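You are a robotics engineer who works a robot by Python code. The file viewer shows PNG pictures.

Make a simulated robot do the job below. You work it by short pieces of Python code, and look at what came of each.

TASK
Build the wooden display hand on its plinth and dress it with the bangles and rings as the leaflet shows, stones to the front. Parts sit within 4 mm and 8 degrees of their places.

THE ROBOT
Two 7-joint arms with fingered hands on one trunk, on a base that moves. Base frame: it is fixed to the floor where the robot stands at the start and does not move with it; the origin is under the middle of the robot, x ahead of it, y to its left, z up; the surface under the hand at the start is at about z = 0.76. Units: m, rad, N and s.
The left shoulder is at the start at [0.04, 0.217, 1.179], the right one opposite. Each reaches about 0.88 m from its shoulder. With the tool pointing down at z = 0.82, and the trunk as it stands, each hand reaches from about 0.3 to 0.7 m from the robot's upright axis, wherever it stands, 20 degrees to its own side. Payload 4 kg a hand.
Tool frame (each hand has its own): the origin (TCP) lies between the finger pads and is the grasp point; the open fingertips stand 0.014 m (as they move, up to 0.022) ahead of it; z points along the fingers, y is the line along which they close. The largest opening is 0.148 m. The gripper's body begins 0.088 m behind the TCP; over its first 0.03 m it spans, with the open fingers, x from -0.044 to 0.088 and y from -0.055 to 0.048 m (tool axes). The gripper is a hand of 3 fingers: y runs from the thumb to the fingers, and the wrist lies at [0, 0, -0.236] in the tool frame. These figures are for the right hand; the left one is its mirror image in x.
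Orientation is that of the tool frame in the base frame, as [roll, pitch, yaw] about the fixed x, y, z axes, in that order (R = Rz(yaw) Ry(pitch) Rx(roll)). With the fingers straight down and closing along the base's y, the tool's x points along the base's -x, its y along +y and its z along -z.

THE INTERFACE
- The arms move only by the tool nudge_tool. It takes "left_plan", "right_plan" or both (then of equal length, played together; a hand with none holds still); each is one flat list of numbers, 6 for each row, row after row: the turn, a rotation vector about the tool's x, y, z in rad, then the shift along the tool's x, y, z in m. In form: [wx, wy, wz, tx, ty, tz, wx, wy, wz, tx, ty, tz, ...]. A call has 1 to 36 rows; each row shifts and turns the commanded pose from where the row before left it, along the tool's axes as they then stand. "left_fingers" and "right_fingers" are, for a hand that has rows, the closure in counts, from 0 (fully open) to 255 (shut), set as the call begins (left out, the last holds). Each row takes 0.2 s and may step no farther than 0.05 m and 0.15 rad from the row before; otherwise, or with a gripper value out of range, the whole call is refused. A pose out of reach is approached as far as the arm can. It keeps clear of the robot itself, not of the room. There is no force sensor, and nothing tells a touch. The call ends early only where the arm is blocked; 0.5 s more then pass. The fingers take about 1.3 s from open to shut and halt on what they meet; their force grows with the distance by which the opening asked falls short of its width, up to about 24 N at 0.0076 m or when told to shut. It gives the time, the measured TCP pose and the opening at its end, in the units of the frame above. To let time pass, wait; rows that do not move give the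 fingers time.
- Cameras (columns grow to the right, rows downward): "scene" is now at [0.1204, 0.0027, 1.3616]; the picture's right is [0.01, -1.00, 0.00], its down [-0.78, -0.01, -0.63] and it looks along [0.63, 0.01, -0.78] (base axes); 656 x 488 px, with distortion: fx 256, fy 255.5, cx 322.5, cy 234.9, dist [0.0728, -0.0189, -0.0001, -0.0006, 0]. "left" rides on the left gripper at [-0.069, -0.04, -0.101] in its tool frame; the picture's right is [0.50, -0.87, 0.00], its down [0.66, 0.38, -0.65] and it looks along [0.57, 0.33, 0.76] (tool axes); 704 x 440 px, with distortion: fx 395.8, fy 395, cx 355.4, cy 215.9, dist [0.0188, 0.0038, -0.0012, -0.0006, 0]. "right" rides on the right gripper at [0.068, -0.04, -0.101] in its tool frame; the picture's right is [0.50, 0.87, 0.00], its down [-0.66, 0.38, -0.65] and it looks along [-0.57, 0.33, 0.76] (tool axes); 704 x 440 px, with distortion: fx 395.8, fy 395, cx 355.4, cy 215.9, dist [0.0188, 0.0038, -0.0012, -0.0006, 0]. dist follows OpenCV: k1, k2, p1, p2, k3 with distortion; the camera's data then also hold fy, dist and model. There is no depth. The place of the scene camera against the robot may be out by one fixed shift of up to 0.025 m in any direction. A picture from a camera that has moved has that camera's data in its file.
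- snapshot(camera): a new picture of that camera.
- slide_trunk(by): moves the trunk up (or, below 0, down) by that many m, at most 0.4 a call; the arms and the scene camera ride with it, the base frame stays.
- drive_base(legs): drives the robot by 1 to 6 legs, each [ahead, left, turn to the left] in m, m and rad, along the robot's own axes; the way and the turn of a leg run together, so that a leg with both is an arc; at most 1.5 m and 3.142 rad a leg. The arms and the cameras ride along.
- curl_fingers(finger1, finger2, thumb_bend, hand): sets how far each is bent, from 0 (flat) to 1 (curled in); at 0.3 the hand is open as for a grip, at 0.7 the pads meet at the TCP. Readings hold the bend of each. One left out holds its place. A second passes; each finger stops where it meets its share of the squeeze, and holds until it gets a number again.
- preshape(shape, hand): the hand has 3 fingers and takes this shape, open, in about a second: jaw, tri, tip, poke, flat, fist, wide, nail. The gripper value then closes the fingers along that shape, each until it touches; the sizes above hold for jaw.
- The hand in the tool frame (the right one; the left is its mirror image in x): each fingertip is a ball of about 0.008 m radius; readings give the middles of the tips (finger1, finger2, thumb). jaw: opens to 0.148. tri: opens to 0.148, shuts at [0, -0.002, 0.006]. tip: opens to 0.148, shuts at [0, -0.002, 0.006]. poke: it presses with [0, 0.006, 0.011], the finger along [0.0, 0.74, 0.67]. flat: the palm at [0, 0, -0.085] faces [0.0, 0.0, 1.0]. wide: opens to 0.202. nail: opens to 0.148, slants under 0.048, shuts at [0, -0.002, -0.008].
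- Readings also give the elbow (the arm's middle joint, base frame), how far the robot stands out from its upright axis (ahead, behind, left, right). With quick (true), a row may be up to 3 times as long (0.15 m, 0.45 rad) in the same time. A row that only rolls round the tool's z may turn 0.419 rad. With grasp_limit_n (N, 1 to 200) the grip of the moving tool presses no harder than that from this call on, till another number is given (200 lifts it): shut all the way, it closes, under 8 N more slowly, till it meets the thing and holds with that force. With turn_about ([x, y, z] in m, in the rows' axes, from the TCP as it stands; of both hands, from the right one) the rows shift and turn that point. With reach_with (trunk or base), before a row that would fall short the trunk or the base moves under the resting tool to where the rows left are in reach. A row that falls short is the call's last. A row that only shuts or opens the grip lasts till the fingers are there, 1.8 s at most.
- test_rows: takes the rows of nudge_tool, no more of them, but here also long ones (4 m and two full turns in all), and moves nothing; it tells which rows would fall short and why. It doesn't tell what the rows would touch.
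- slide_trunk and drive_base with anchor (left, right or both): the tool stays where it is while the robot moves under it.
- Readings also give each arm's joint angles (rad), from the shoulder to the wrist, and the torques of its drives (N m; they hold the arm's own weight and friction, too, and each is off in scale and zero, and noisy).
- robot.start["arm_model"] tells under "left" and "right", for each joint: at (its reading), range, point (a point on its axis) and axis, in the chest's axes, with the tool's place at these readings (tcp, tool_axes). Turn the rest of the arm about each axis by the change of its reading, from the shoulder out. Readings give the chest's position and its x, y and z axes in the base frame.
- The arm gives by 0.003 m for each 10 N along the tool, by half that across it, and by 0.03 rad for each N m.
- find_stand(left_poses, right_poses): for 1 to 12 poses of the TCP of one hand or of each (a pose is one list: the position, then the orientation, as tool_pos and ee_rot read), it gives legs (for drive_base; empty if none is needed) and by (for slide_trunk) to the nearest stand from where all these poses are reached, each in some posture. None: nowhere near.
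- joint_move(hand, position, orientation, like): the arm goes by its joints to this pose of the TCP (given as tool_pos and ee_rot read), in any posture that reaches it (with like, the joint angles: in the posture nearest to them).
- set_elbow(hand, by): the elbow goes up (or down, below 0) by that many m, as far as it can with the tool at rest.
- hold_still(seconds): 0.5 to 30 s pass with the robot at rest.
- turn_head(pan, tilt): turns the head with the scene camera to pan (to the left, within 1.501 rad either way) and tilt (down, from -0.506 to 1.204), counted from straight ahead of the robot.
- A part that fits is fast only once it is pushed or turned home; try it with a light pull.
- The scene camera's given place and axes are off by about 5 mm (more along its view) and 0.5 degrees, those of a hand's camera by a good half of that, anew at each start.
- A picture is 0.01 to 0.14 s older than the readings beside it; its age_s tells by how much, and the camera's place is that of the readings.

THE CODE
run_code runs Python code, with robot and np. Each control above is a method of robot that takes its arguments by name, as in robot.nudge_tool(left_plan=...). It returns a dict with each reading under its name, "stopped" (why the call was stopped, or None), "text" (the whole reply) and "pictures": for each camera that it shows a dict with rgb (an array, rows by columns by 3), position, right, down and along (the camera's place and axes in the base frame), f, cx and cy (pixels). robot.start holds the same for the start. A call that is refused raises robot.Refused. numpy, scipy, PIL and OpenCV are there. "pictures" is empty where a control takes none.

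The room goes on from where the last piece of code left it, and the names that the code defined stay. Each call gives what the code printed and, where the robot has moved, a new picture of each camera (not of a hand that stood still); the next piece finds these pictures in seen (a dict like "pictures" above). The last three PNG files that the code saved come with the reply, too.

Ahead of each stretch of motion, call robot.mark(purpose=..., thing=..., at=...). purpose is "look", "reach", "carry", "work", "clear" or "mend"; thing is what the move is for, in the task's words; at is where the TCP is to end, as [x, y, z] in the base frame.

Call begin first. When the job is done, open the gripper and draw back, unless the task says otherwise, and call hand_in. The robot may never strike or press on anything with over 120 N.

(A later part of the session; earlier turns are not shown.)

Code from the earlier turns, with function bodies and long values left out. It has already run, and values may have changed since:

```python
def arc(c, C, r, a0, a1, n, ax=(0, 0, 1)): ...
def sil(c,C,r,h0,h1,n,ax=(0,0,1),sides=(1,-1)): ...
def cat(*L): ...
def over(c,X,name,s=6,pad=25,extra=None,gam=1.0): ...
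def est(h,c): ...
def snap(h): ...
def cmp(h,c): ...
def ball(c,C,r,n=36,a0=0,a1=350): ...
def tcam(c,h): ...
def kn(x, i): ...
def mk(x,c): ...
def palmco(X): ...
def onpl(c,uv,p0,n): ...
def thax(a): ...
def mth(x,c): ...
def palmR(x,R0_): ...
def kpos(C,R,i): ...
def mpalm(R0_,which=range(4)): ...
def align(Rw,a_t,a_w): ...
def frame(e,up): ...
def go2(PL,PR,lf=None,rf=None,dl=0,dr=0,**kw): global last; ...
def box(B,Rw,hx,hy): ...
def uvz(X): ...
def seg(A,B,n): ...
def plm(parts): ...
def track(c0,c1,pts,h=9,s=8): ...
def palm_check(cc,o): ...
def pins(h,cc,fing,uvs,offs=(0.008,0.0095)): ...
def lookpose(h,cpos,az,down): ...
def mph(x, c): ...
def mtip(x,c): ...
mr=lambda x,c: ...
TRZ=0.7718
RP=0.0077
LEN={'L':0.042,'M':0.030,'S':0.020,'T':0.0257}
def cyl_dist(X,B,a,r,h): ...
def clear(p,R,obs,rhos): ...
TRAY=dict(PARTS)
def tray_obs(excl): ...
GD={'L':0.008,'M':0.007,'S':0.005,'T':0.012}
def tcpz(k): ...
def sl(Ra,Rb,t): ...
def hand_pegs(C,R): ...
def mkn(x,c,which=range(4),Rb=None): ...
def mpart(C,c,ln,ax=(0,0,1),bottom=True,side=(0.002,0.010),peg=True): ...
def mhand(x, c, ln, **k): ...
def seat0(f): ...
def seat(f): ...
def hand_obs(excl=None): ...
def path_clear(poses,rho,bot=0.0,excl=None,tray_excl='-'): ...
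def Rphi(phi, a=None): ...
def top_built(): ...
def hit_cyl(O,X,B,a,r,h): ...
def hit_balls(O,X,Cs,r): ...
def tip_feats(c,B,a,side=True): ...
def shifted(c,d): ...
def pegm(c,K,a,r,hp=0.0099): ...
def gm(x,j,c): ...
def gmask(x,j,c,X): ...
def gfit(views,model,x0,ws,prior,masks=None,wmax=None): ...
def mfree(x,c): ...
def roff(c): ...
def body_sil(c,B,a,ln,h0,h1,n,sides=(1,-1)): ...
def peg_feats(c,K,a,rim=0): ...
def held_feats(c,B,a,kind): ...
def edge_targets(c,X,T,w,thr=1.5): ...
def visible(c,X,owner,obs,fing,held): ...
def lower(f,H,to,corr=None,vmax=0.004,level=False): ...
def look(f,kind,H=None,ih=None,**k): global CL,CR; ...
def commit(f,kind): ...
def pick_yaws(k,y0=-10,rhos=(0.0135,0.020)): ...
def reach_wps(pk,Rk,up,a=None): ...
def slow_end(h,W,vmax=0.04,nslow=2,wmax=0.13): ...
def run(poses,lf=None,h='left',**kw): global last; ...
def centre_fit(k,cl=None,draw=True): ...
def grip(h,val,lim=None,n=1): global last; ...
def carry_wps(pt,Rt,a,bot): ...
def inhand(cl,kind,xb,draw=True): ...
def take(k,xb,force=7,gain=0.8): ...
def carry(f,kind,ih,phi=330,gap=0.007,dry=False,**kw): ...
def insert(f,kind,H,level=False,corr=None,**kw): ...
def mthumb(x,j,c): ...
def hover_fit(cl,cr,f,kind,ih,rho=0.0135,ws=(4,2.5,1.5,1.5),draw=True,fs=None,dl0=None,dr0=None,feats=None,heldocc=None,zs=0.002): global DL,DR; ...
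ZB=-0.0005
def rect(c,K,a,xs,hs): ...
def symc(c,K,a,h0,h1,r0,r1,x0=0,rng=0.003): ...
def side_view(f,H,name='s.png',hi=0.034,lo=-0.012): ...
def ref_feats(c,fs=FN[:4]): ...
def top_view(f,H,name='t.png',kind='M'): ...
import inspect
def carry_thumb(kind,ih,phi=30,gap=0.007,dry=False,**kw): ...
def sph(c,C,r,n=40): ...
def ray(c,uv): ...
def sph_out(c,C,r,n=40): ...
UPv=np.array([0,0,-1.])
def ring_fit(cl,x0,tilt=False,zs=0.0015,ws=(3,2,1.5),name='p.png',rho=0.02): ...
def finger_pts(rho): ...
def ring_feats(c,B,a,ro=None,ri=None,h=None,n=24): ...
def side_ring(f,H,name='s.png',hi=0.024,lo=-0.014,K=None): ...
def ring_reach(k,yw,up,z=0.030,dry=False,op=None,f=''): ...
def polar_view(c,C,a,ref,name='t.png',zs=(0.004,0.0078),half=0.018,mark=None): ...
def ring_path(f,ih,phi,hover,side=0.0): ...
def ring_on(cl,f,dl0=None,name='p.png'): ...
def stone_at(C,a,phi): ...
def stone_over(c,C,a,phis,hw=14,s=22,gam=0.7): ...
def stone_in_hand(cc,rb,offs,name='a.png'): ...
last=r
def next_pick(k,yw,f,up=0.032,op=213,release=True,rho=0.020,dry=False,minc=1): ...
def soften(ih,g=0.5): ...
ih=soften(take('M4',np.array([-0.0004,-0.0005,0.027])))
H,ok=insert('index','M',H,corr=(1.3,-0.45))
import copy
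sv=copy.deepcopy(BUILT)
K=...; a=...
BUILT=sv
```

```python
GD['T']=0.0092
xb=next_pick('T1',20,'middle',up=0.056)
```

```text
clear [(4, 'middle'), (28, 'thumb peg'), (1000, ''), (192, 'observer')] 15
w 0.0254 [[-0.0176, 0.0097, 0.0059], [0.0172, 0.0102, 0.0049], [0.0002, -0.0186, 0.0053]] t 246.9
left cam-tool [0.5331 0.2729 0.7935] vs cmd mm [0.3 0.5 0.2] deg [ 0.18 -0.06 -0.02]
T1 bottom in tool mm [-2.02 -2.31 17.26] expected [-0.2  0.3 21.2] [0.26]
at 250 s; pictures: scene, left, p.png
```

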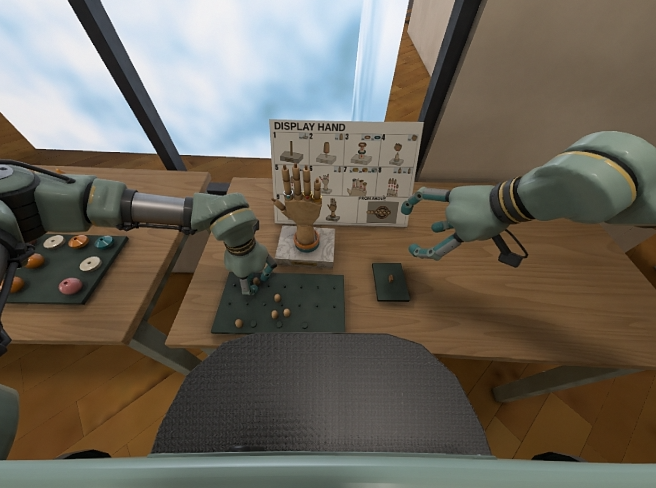

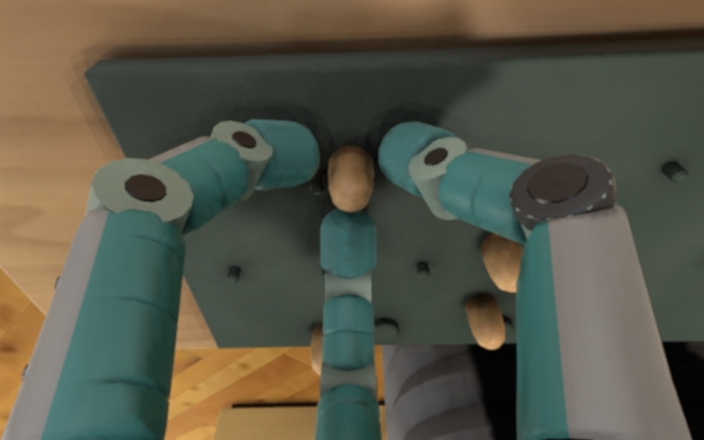

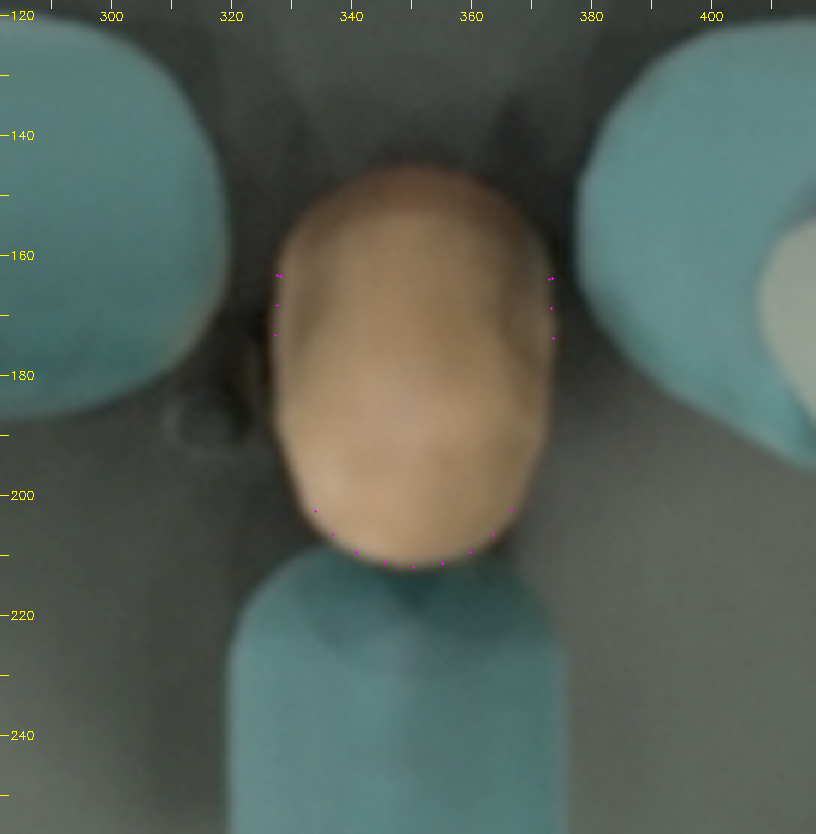

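```python
cl=snap('left'); tc=tcam(cl,'left'); tc['cam']='left'; CT0=cl
TP=np.array([0.0079,0.0060,0.0257,0.0072])
def tip_feats2(c,B,a,tp=None):
    tp=TP if tp is None else tp; o=roff(c) if c.get('cam')=='right' else 0
    return cat(ball(c,B+a*(tp[2]-tp[1]),tp[1],9,20,160),sil(c,B,tp[0]+o,0.004,0.013,5,a))
mm=lambda x,j,c: cat(tip_feats2(c,np.r_[x[:2],0.021],UPv,np.r_[x[2:4],0.0257]),arc(c,np.r_[x[:2],0.021]+UPv*0.0004,x[4],-48,48,9,UPv))
x,e,tg=gfit([tc],mm,[0.00015,-0.0011,0.0079,0.006,0.0073],(3,2,1.5),lambda y:(y[2:]-[0.0079,0.006,0.0073])/0.001)
print(np.round(x*1e3,2),e); over(tc,mm(x,0,tc)[0],'a.png',s=10,pad=15,gam=0.7); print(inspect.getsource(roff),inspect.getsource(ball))
```

```text
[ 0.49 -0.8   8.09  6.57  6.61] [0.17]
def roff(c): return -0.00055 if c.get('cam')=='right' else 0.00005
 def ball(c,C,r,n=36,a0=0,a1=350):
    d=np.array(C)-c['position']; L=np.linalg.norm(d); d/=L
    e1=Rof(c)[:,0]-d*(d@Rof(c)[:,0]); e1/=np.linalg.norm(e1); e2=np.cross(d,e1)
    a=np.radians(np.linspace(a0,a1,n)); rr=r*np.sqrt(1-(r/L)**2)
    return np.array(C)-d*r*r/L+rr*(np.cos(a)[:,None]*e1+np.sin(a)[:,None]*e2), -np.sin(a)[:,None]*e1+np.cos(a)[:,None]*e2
at 250 s; pictures: a.png
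```

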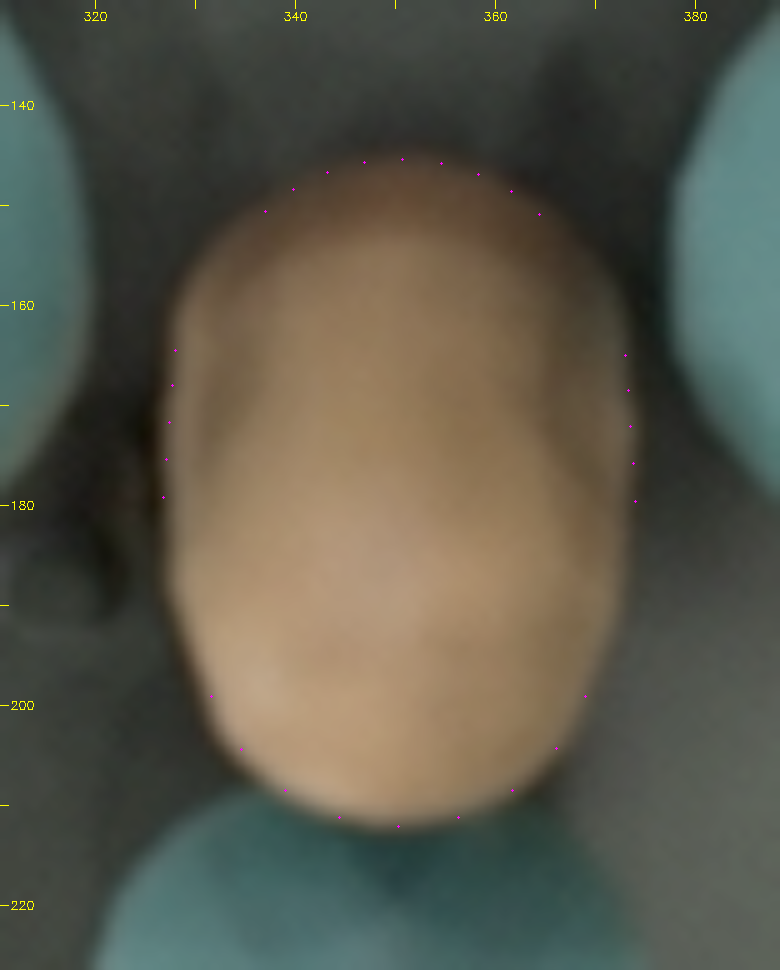

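```python
TP=np.array([0.00805,0.0065,0.0257,0.0068])
def tip_feats(c,B,a,side=True):
    if c.get('cam')=='right':
        X,T=ball(c,B+a*(TP[2]-TP[1]),TP[1]-0.0003,36,0,350); keep=((X-(B+a*(TP[2]-TP[1])))@a)>0.002
        idx=np.argsort(-((X-B)@a))[:9]; idx=np.sort(idx)
        return cat(sil(c,B,TP[0]+roff(c),0.0035,0.012,4,a))
    return tip_feats2(c,B,a)
_hf_old=held_feats
def held_feats(c,B,a,kind):
    if kind=='T': return cat(tip_feats(c,B,a),arc(c,B+a*0.0004,TP[3],-48,48,9,a))
    return _hf_old(c,B,a,kind)
def centre_fit(k,cl=None,draw=True):
    cl=cl or snap('left'); cmp('left',cl); tc=tcam(cl,'left'); tc['cam']='left'
    p,R=est('left',cl); x0=R.T@(np.r_[TRAY[k][:2],TRZ]-p); x0[2]+=ZB
    fing=finger_pts(np.linalg.norm(np.array(last['left_fingertips'])[:,:2],axis=1).mean())
    x,e,tg=gfit([tc],lambda x,j,c:held_feats(c,x,UPv,'T'),x0,(7,4,2),lambda y:np.r_[(y[2]-x0[2])/0.0004,y[:2]/0.02],masks=lambda x,j,c,X:~hit_balls(c['position'],X,fing,0.0105))
    print(k,'bottom in tool mm',np.round(x*1e3,2),'expected',np.round(x0*1e3,1),e)
    if draw: over(tc,held_feats(tc,x,UPv,'T')[0],'p.png',s=6,pad=45,gam=0.7)
    return x
ih=take('T1',np.array([0.0005,-0.0007,0.0210])); ih=soften(ih); print(ih)
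K,a=seat('middle'); print([ (ph,round(float(clear(K-Rphi(ph,a)@ih[0],Rphi(ph,a),hand_obs('middle'),(0.0135,0.02))[0])*1e3,1)) for ph in (354,357,0,3,6)])
carry('middle','T',ih,phi=0,dry=True)
```

```text
w 0.0119 [[-0.0116, 0.0059, 0.0048], [0.0117, 0.0078, 0.0054], [-0.0003, -0.0129, 0.006]] t 252.5
in hand bottom [ 1.47  0.21 20.84] tilt [ 0.1 -1.1] [0.34]
(array([0.0015, 0.0001, 0.0208]), array([ 0.0006, -0.0092, -1.    ]))
[(354, 1.1), (357, 1.8), (0, 2.5), (3, 2.1), (6, 1.5)]
clear [(15, 'ring peg'), (25, 'thumb peg'), (17, 'ring peg'), (186, 'observer')] 15
every row is in reach
left fingertips at the last pose, as now bent (base frame): [[0.65, 0.156, 1.086], [0.628, 0.15, 1.085], [0.646, 0.135, 1.085]]
at 253 s; pictures: scene, left, p.png
```

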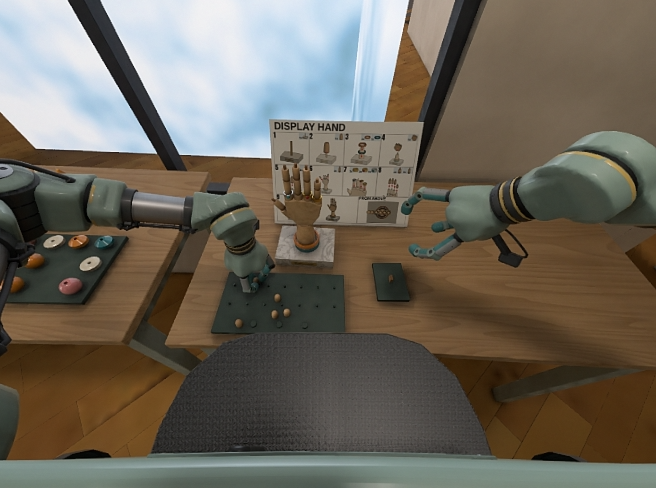

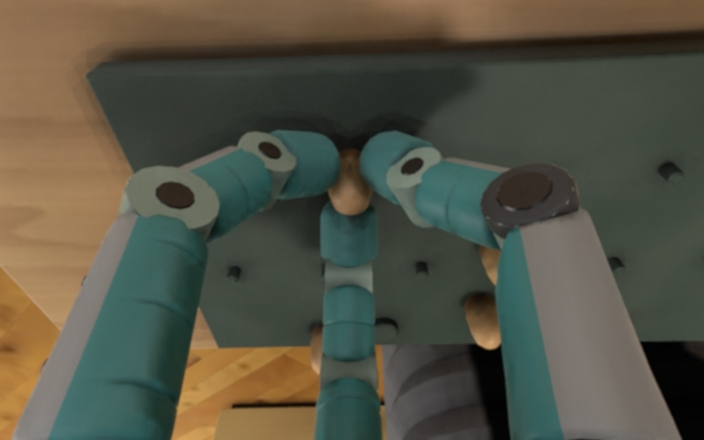

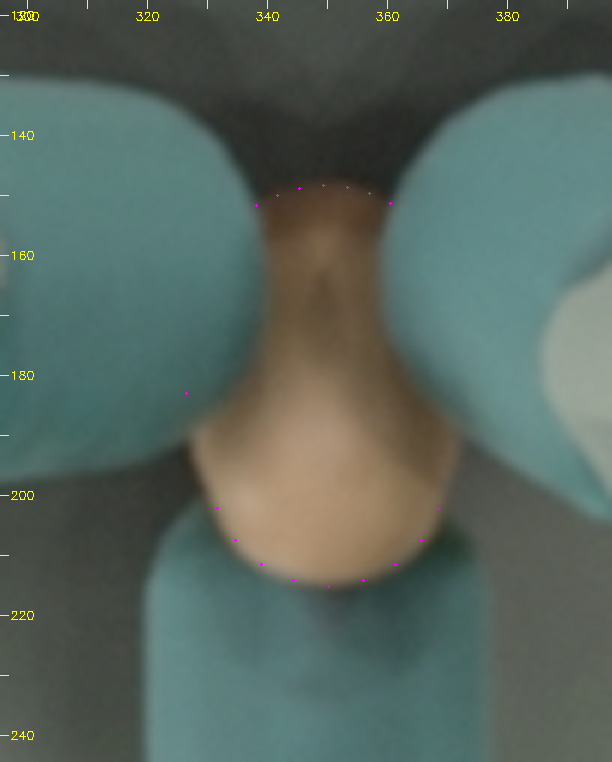

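```python
ih=(np.array([0.0010,-0.0001,0.0203]),ih[1])
H=carry('middle','T',ih,phi=0); print(last['left_width'],last['left_fingertips'])
if H: side_view('middle',H,hi=0.044); top_view('middle',H,kind='T')
```

```text
clear [(15, 'ring peg'), (25, 'thumb peg'), (17, 'ring peg'), (186, 'observer')] 15
left cam-tool [0.6407 0.1483 1.0904] vs cmd mm [1.4 0.5 0.9] deg [ 0.03  0.17 -0.08]
middle bottom-seat u,v,axial mm [ 0.53  0.72 15.29] tilt [2.1 1.2] | dl [-2.2  1.2 -2.8] dr [-0.7  1.7 -1.1] in hand [-0.1 -1.5 18.6] res [(66, 0.38), (15, 0.28), (76, 0.34), (11, 0.26)] offs [-1.1  0.1 -0.1 -0.3  0.2 -0.1  0.2  0.1  0.   0. ]
0.0115 [[-0.0116, 0.0059, 0.0048], [0.0128, 0.0074, 0.0057], [-0.0002, -0.011, 0.0046]]
side mm: peg 0.0 seat -2.0 held 0.01 -> offset 0.01 / 2.01 fit said 0.15 dir [ 0.89 -0.46]
top view: right dir [-0.01  1.  ] fit lateral 0.71 fit away -0.54 (16.7 px per mm)
at 257 s; pictures: scene, left, h.png, s.png, t.png
```

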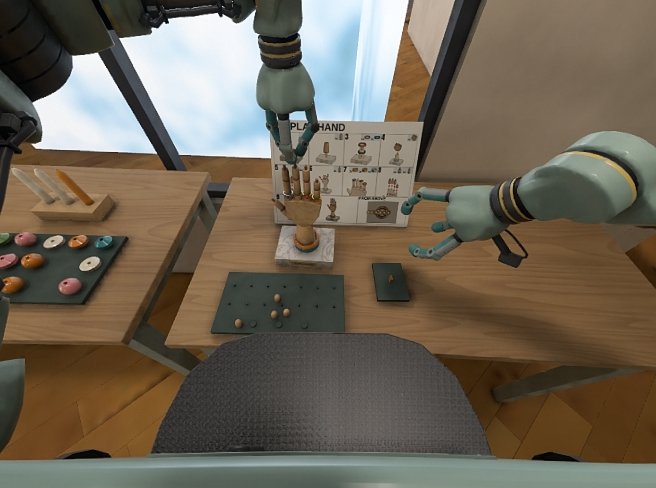

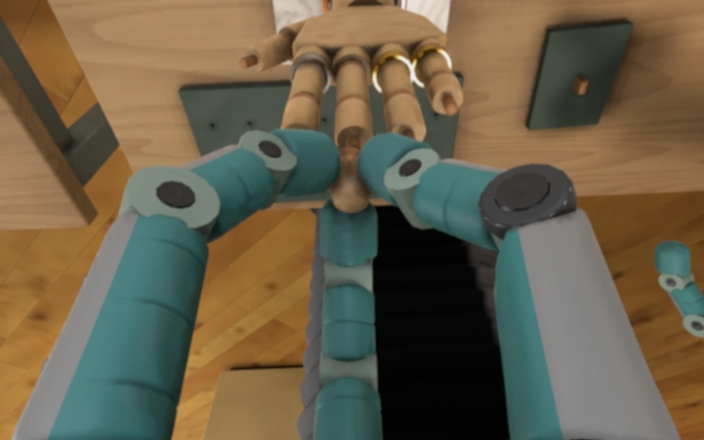

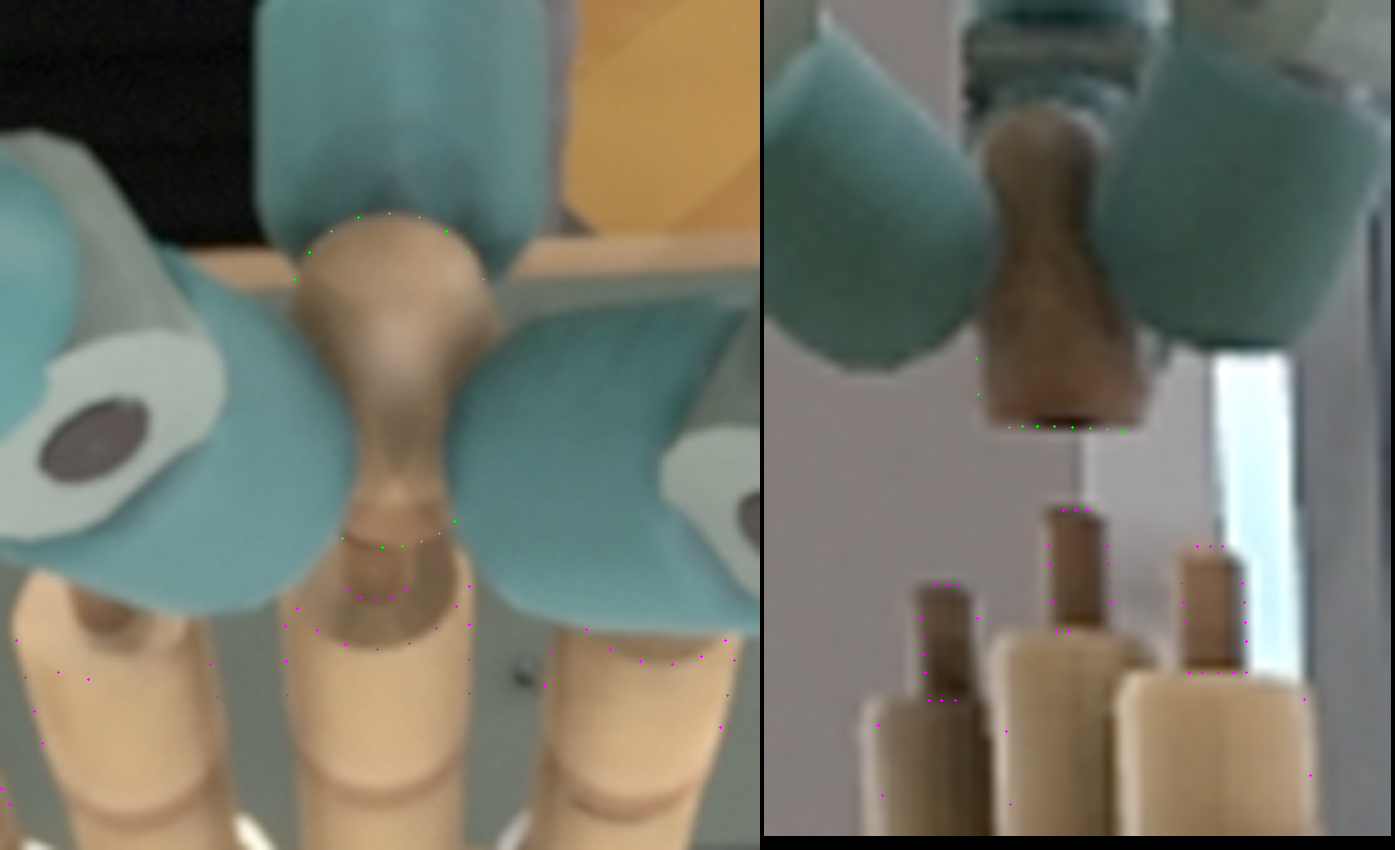

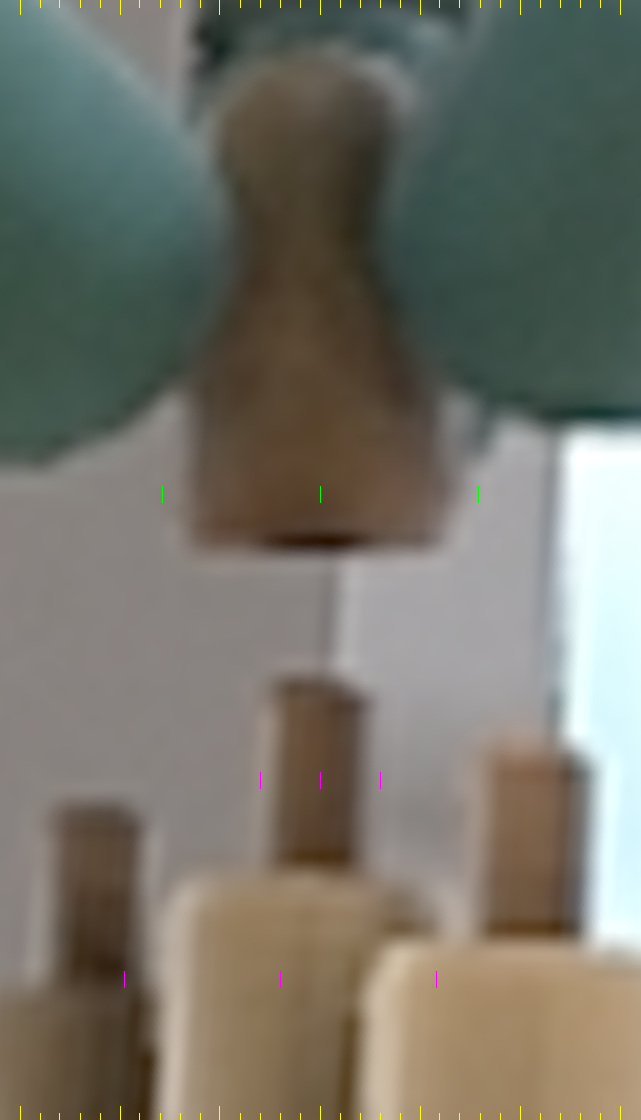

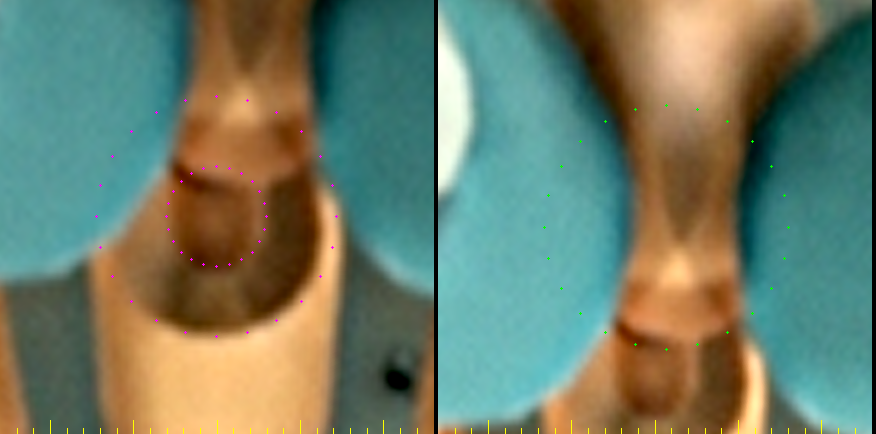

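```python
H['rel'][2]=0.0161; H['ih']=(np.array([0.0004,-0.0008,0.0198]),H['ih'][1])
lower('middle',H,0.0058,corr=(0.6,1.0)); H=look('middle','T',H,zs=0.001); side_view('middle',H,hi=0.034)
```

```text
left cam-tool [0.6389 0.1478 1.0782] vs cmd mm [ 0.3  1.  -1. ] deg [ 0.14  0.16 -0.1 ]
middle bottom-seat u,v,axial mm [-0.33 -0.57  5.64] tilt [ 2.1 -0.5] | dl [-1.4 -0.1  0.3] dr [ 0.   1.5 -1.1] in hand [ 0.1 -0.9 19.1] res [(44, 0.42), (15, 0.23), (70, 0.24), (12, 0.17)] offs [-0.3  0.1 -0.4 -0.5  1.   0.2  0.2 -0.   0.   0. ]
side mm: peg 0.5 seat -1.4 held 0.61 -> offset 0.11 / 2.01 fit said -0.03 dir [ 0.89 -0.46]
at 258 s; pictures: scene, left, h.png, s.png
```

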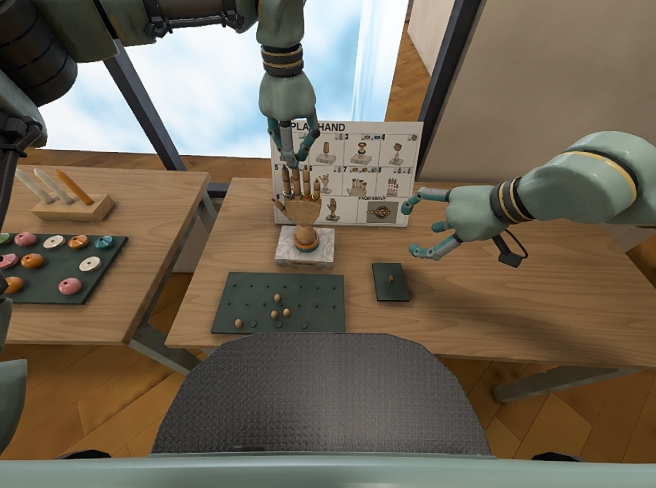

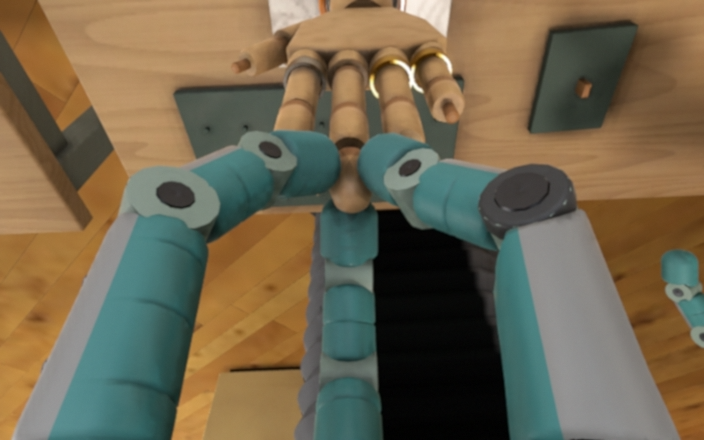

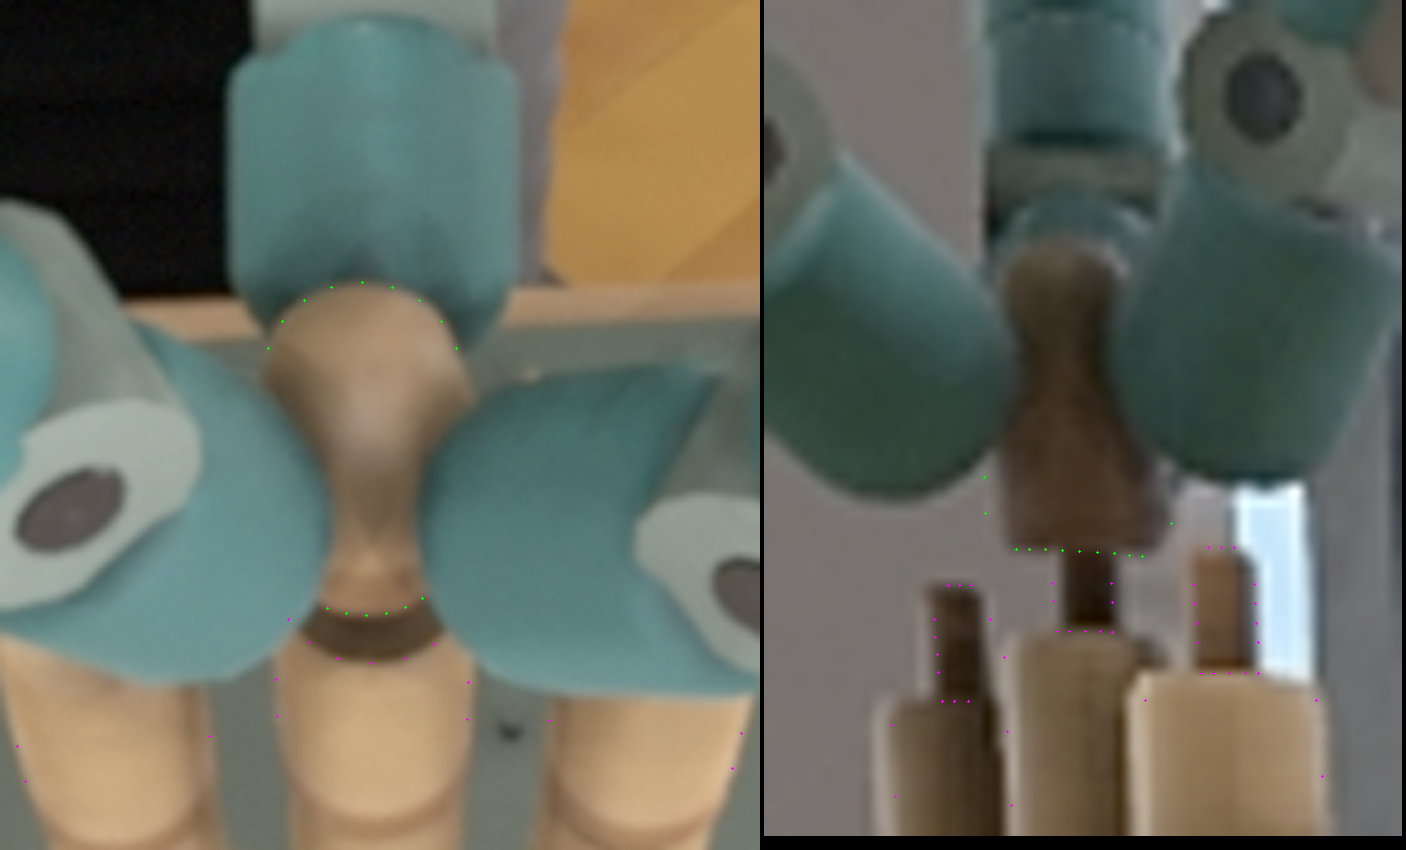

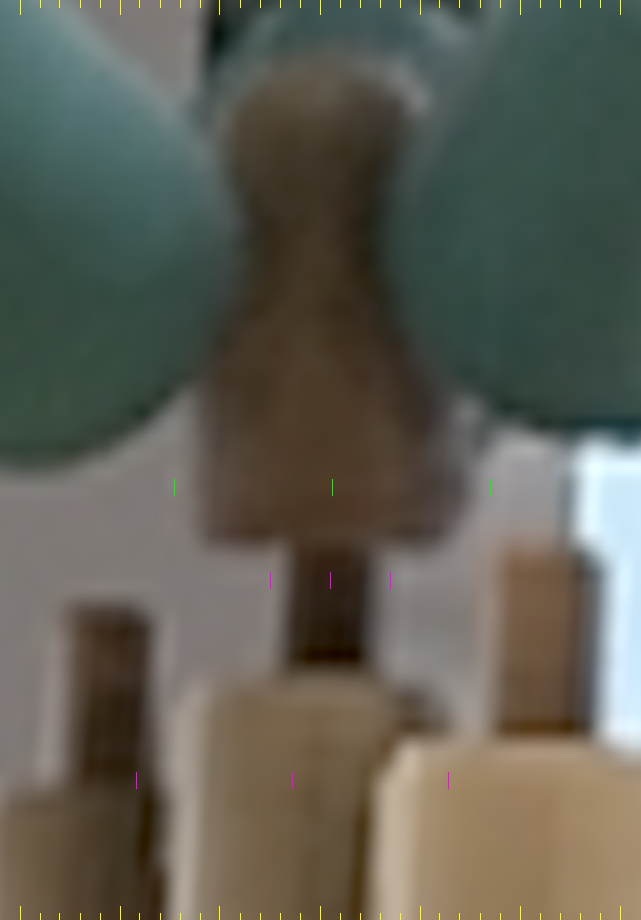

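```python
H['rel'][2]=0.0064
lower('middle',H,-0.0002,corr=(-0.1,-0.25)); H=look('middle','T',H,zs=0.001); side_view('middle',H,hi=0.034)
```

```text
left cam-tool [0.6411 0.1471 1.072 ] vs cmd mm [ 2.2  0.1 -0.7] deg [ 0.01  0.09 -0.07]
middle bottom-seat u,v,axial mm [ 1.67 -1.42 -0.68] tilt [-0.9  2.7] | dl [-2.3  0.9 -0.1] dr [ 0.8  1.6 -1.1] in hand [-0.3 -2.3 18.9] res [(30, 0.45), (15, 0.21), (56, 0.2), (10, 0.22)] offs [ 0.2  0.1 -0.2 -0.  -0.4 -0.3  0.5  0.   0.   0. ]
side mm: peg -2.05 seat -1.0 held -0.05 -> offset 2.0 / 0.95 fit said 2.14 dir [ 0.89 -0.46]
at 260 s; pictures: scene, left, h.png, s.png
```

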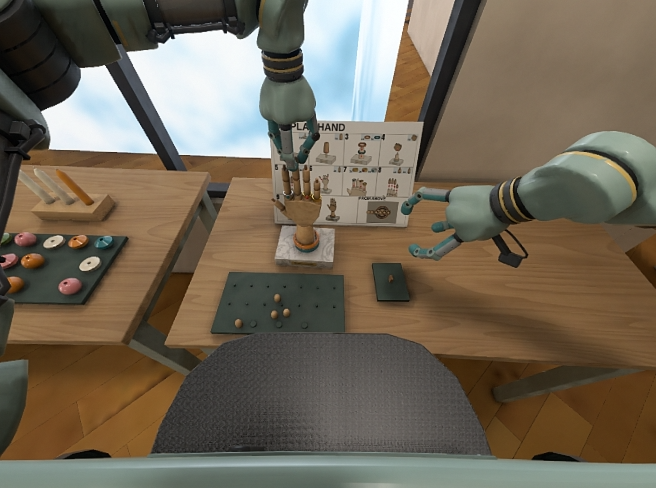

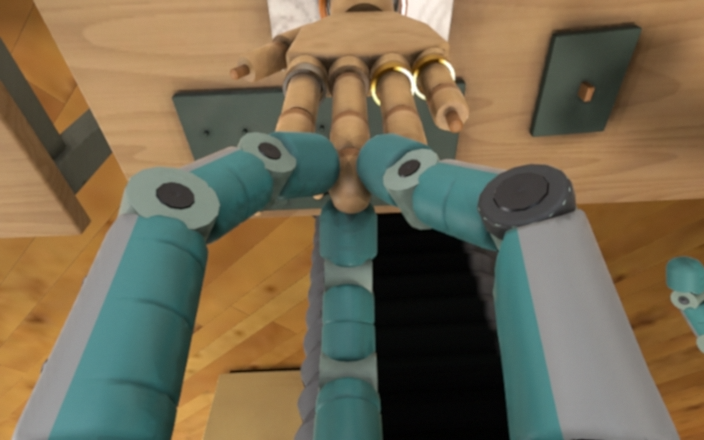

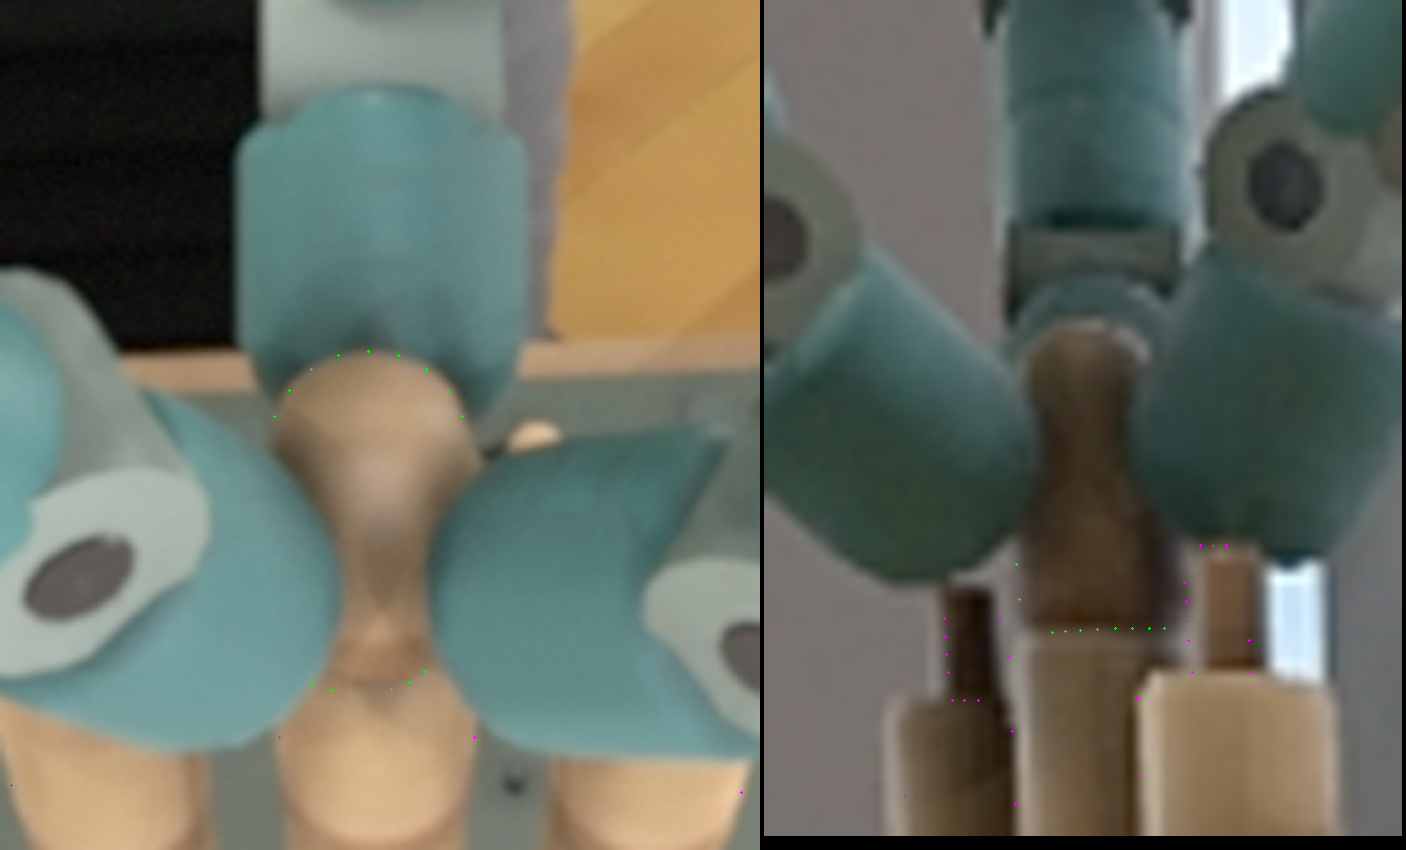

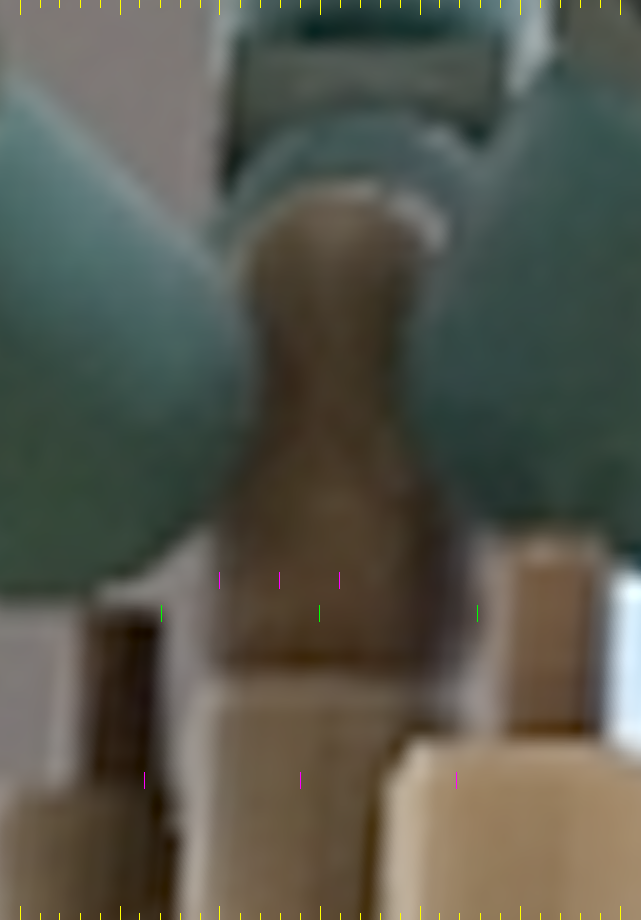

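```python
commit('middle','T'); GD['T']=0.0102
print([(y,float(c_)) for y,c_ in pick_yaws('T2',-20)])
xb=next_pick('T2',-22,'ring',up=0.040,minc=0)
```

```text
[(-80, -0.6), (-70, -2.6), (-60, -4.1), (-50, -1.9), (-40, 3.2), (-30, 7.9), (-20, 10.3), (-10, 5.2), (0, 0.6), (10, -4.5), (20, -7.2), (30, -5.6), (40, -0.6)]
clear [(3, 'ring peg'), (25, 'middle'), (1000, ''), (174, 'observer')] 16
w 0.0234 [[-0.0171, 0.0109, 0.0058], [0.0173, 0.0101, 0.0062], [-0.0004, -0.0193, 0.0063]] t 260.6
left cam-tool [0.4811 0.2164 0.7928] vs cmd mm [ 0.7 -0.9  0.5] deg [0.11 0.18 0.02]
T2 bottom in tool mm [ 3.19  1.8  20.57] expected [ 0.9  1.6 20.5] [0.54]
at 264 s; pictures: scene, left, p.png
```

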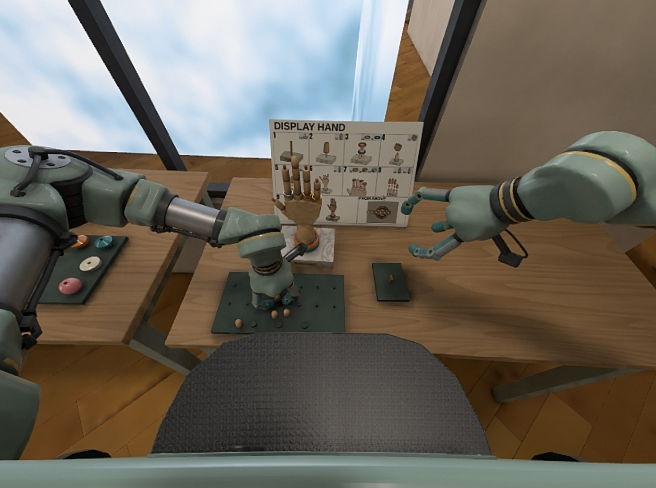

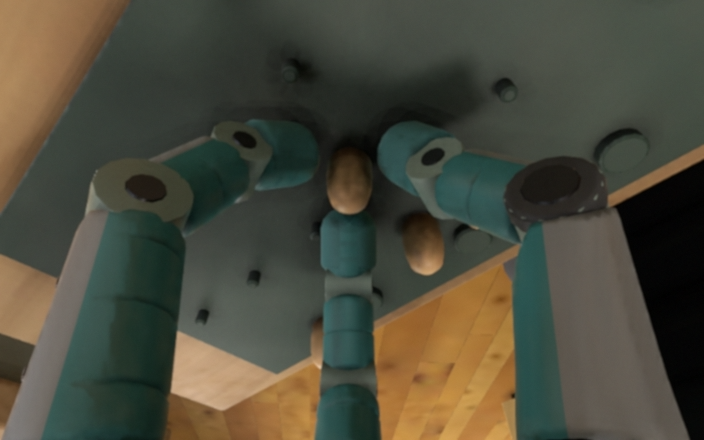

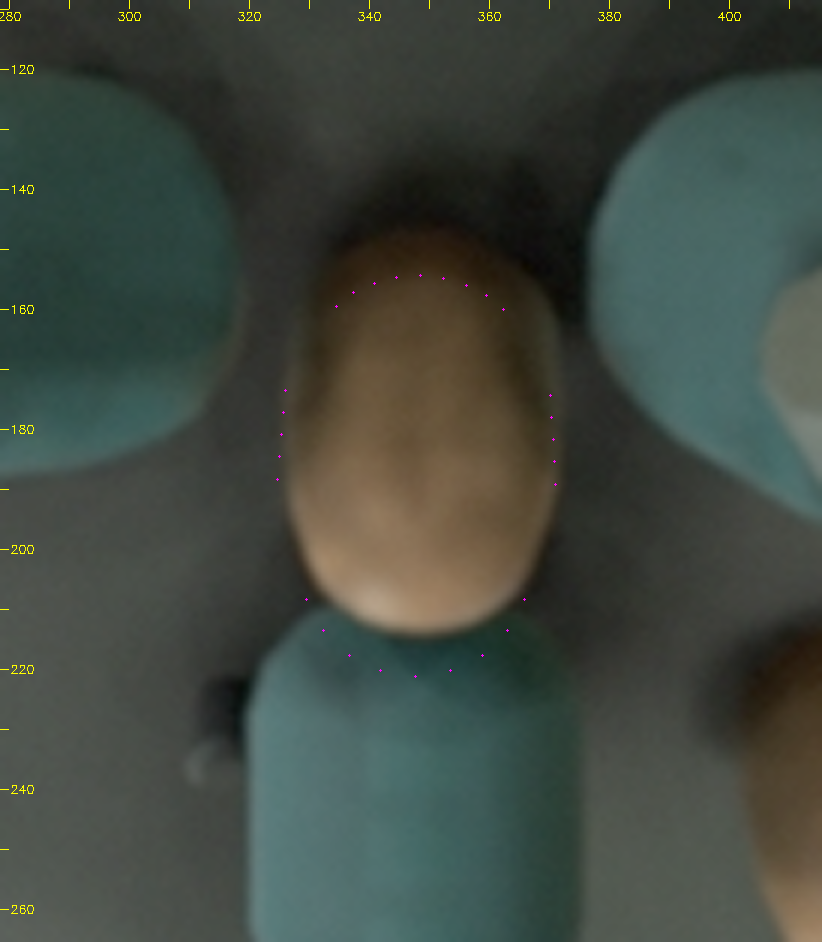

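```python
def centre_fit(k,cl=None,draw=True):
    cl=cl or snap('left'); cmp('left',cl); tc=tcam(cl,'left'); tc['cam']='left'
    p,R=est('left',cl); x0=R.T@(np.r_[TRAY[k][:2],TRZ]-p); x0[2]+=ZB-0.0004
    fing=finger_pts(np.linalg.norm(np.array(last['left_fingertips'])[:,:2],axis=1).mean())
    x,e,tg=gfit([tc],lambda x,j,c:tip_feats(c,x,UPv),x0,(8,4,2),lambda y:np.r_[(y[2]-x0[2])/0.0002,y[:2]/0.02],masks=lambda x,j,c,X:~hit_balls(c['position'],X,fing,0.0105))
    print(k,'bottom in tool mm',np.round(x*1e3,2),'expected',np.round(x0*1e3,1),e)
    if draw: over(tc,held_feats(tc,x,UPv,'T')[0],'p.png',s=6,pad=45,gam=0.7)
    return x
xb=centre_fit('T2')
if np.linalg.norm(xb[:2])<0.0015:
    xb[:2]*=0.5; ih=soften(take('T2',xb)); ih=(ih[0]-np.array([0.0004,0.0002,0.0005]),ih[1]); print(ih)
    K,a=seat('ring'); print([ (ph,round(float(clear(K-Rphi(ph,a)@ih[0],Rphi(ph,a),hand_obs('ring'),(0.0135,0.02))[0])*1e3,1)) for ph in (326,330,334)])
    if np.abs(ih[1][:2]).max()<0.05:
        H=carry('ring','T',ih,phi=331,zs=0.001)
        if H: side_view('ring',H,hi=0.044); top_view('ring',H,kind='T')
```

```text
left cam-tool [0.4811 0.2164 0.7928] vs cmd mm [ 0.7 -0.9  0.5] deg [0.11 0.18 0.02]
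T2 bottom in tool mm [ 0.31 -0.31 20.06] expected [ 0.9  1.6 20.1] [0.28]
w 0.0113 [[-0.0121, 0.0065, 0.0053], [0.0128, 0.0069, 0.0062], [0.0004, -0.0109, 0.0067]] t 265.5
in hand bottom [ 0.63  0.95 19.37] tilt [0.4 1.6] [0.37]
(array([0.0003, 0.0008, 0.0189]), array([ 0.0032,  0.0136, -0.9999]))
[(326, 1.8), (330, 2.9), (334, 2.3)]
clear [(5, 'middle'), (46, 'middle'), (7, 'middle'), (162, 'observer')] 16
left cam-tool [0.6373 0.1237 1.0843] vs cmd mm [ 2.5 -0.6  0.1] deg [ 0.09  0.18 -0.05]
ring bottom-seat u,v,axial mm [ 0.44 -0.91 15.47] tilt [1.6 3.2] | dl [-3.   1.9 -2.5] dr [-0.3  1.5 -1.1] in hand [-1.1 -0.9 16.5] res [(46, 0.3), (16, 0.24), (60, 0.24), (10, 0.22)] offs [-0.5  0.1  0.5 -2.8  0.1 -0.1 -0.1 -0.1  0.   0. ]
side mm: peg 0.5 seat 0.05 held 1.26 -> offset 0.76 / 1.21 fit said 0.82 dir [ 0.88 -0.48]
top view: right dir [0.52 0.85] fit lateral -0.55 fit away -0.85 (16.7 px per mm)
at 269 s; pictures: scene, left, h.png, s.png, t.png
```

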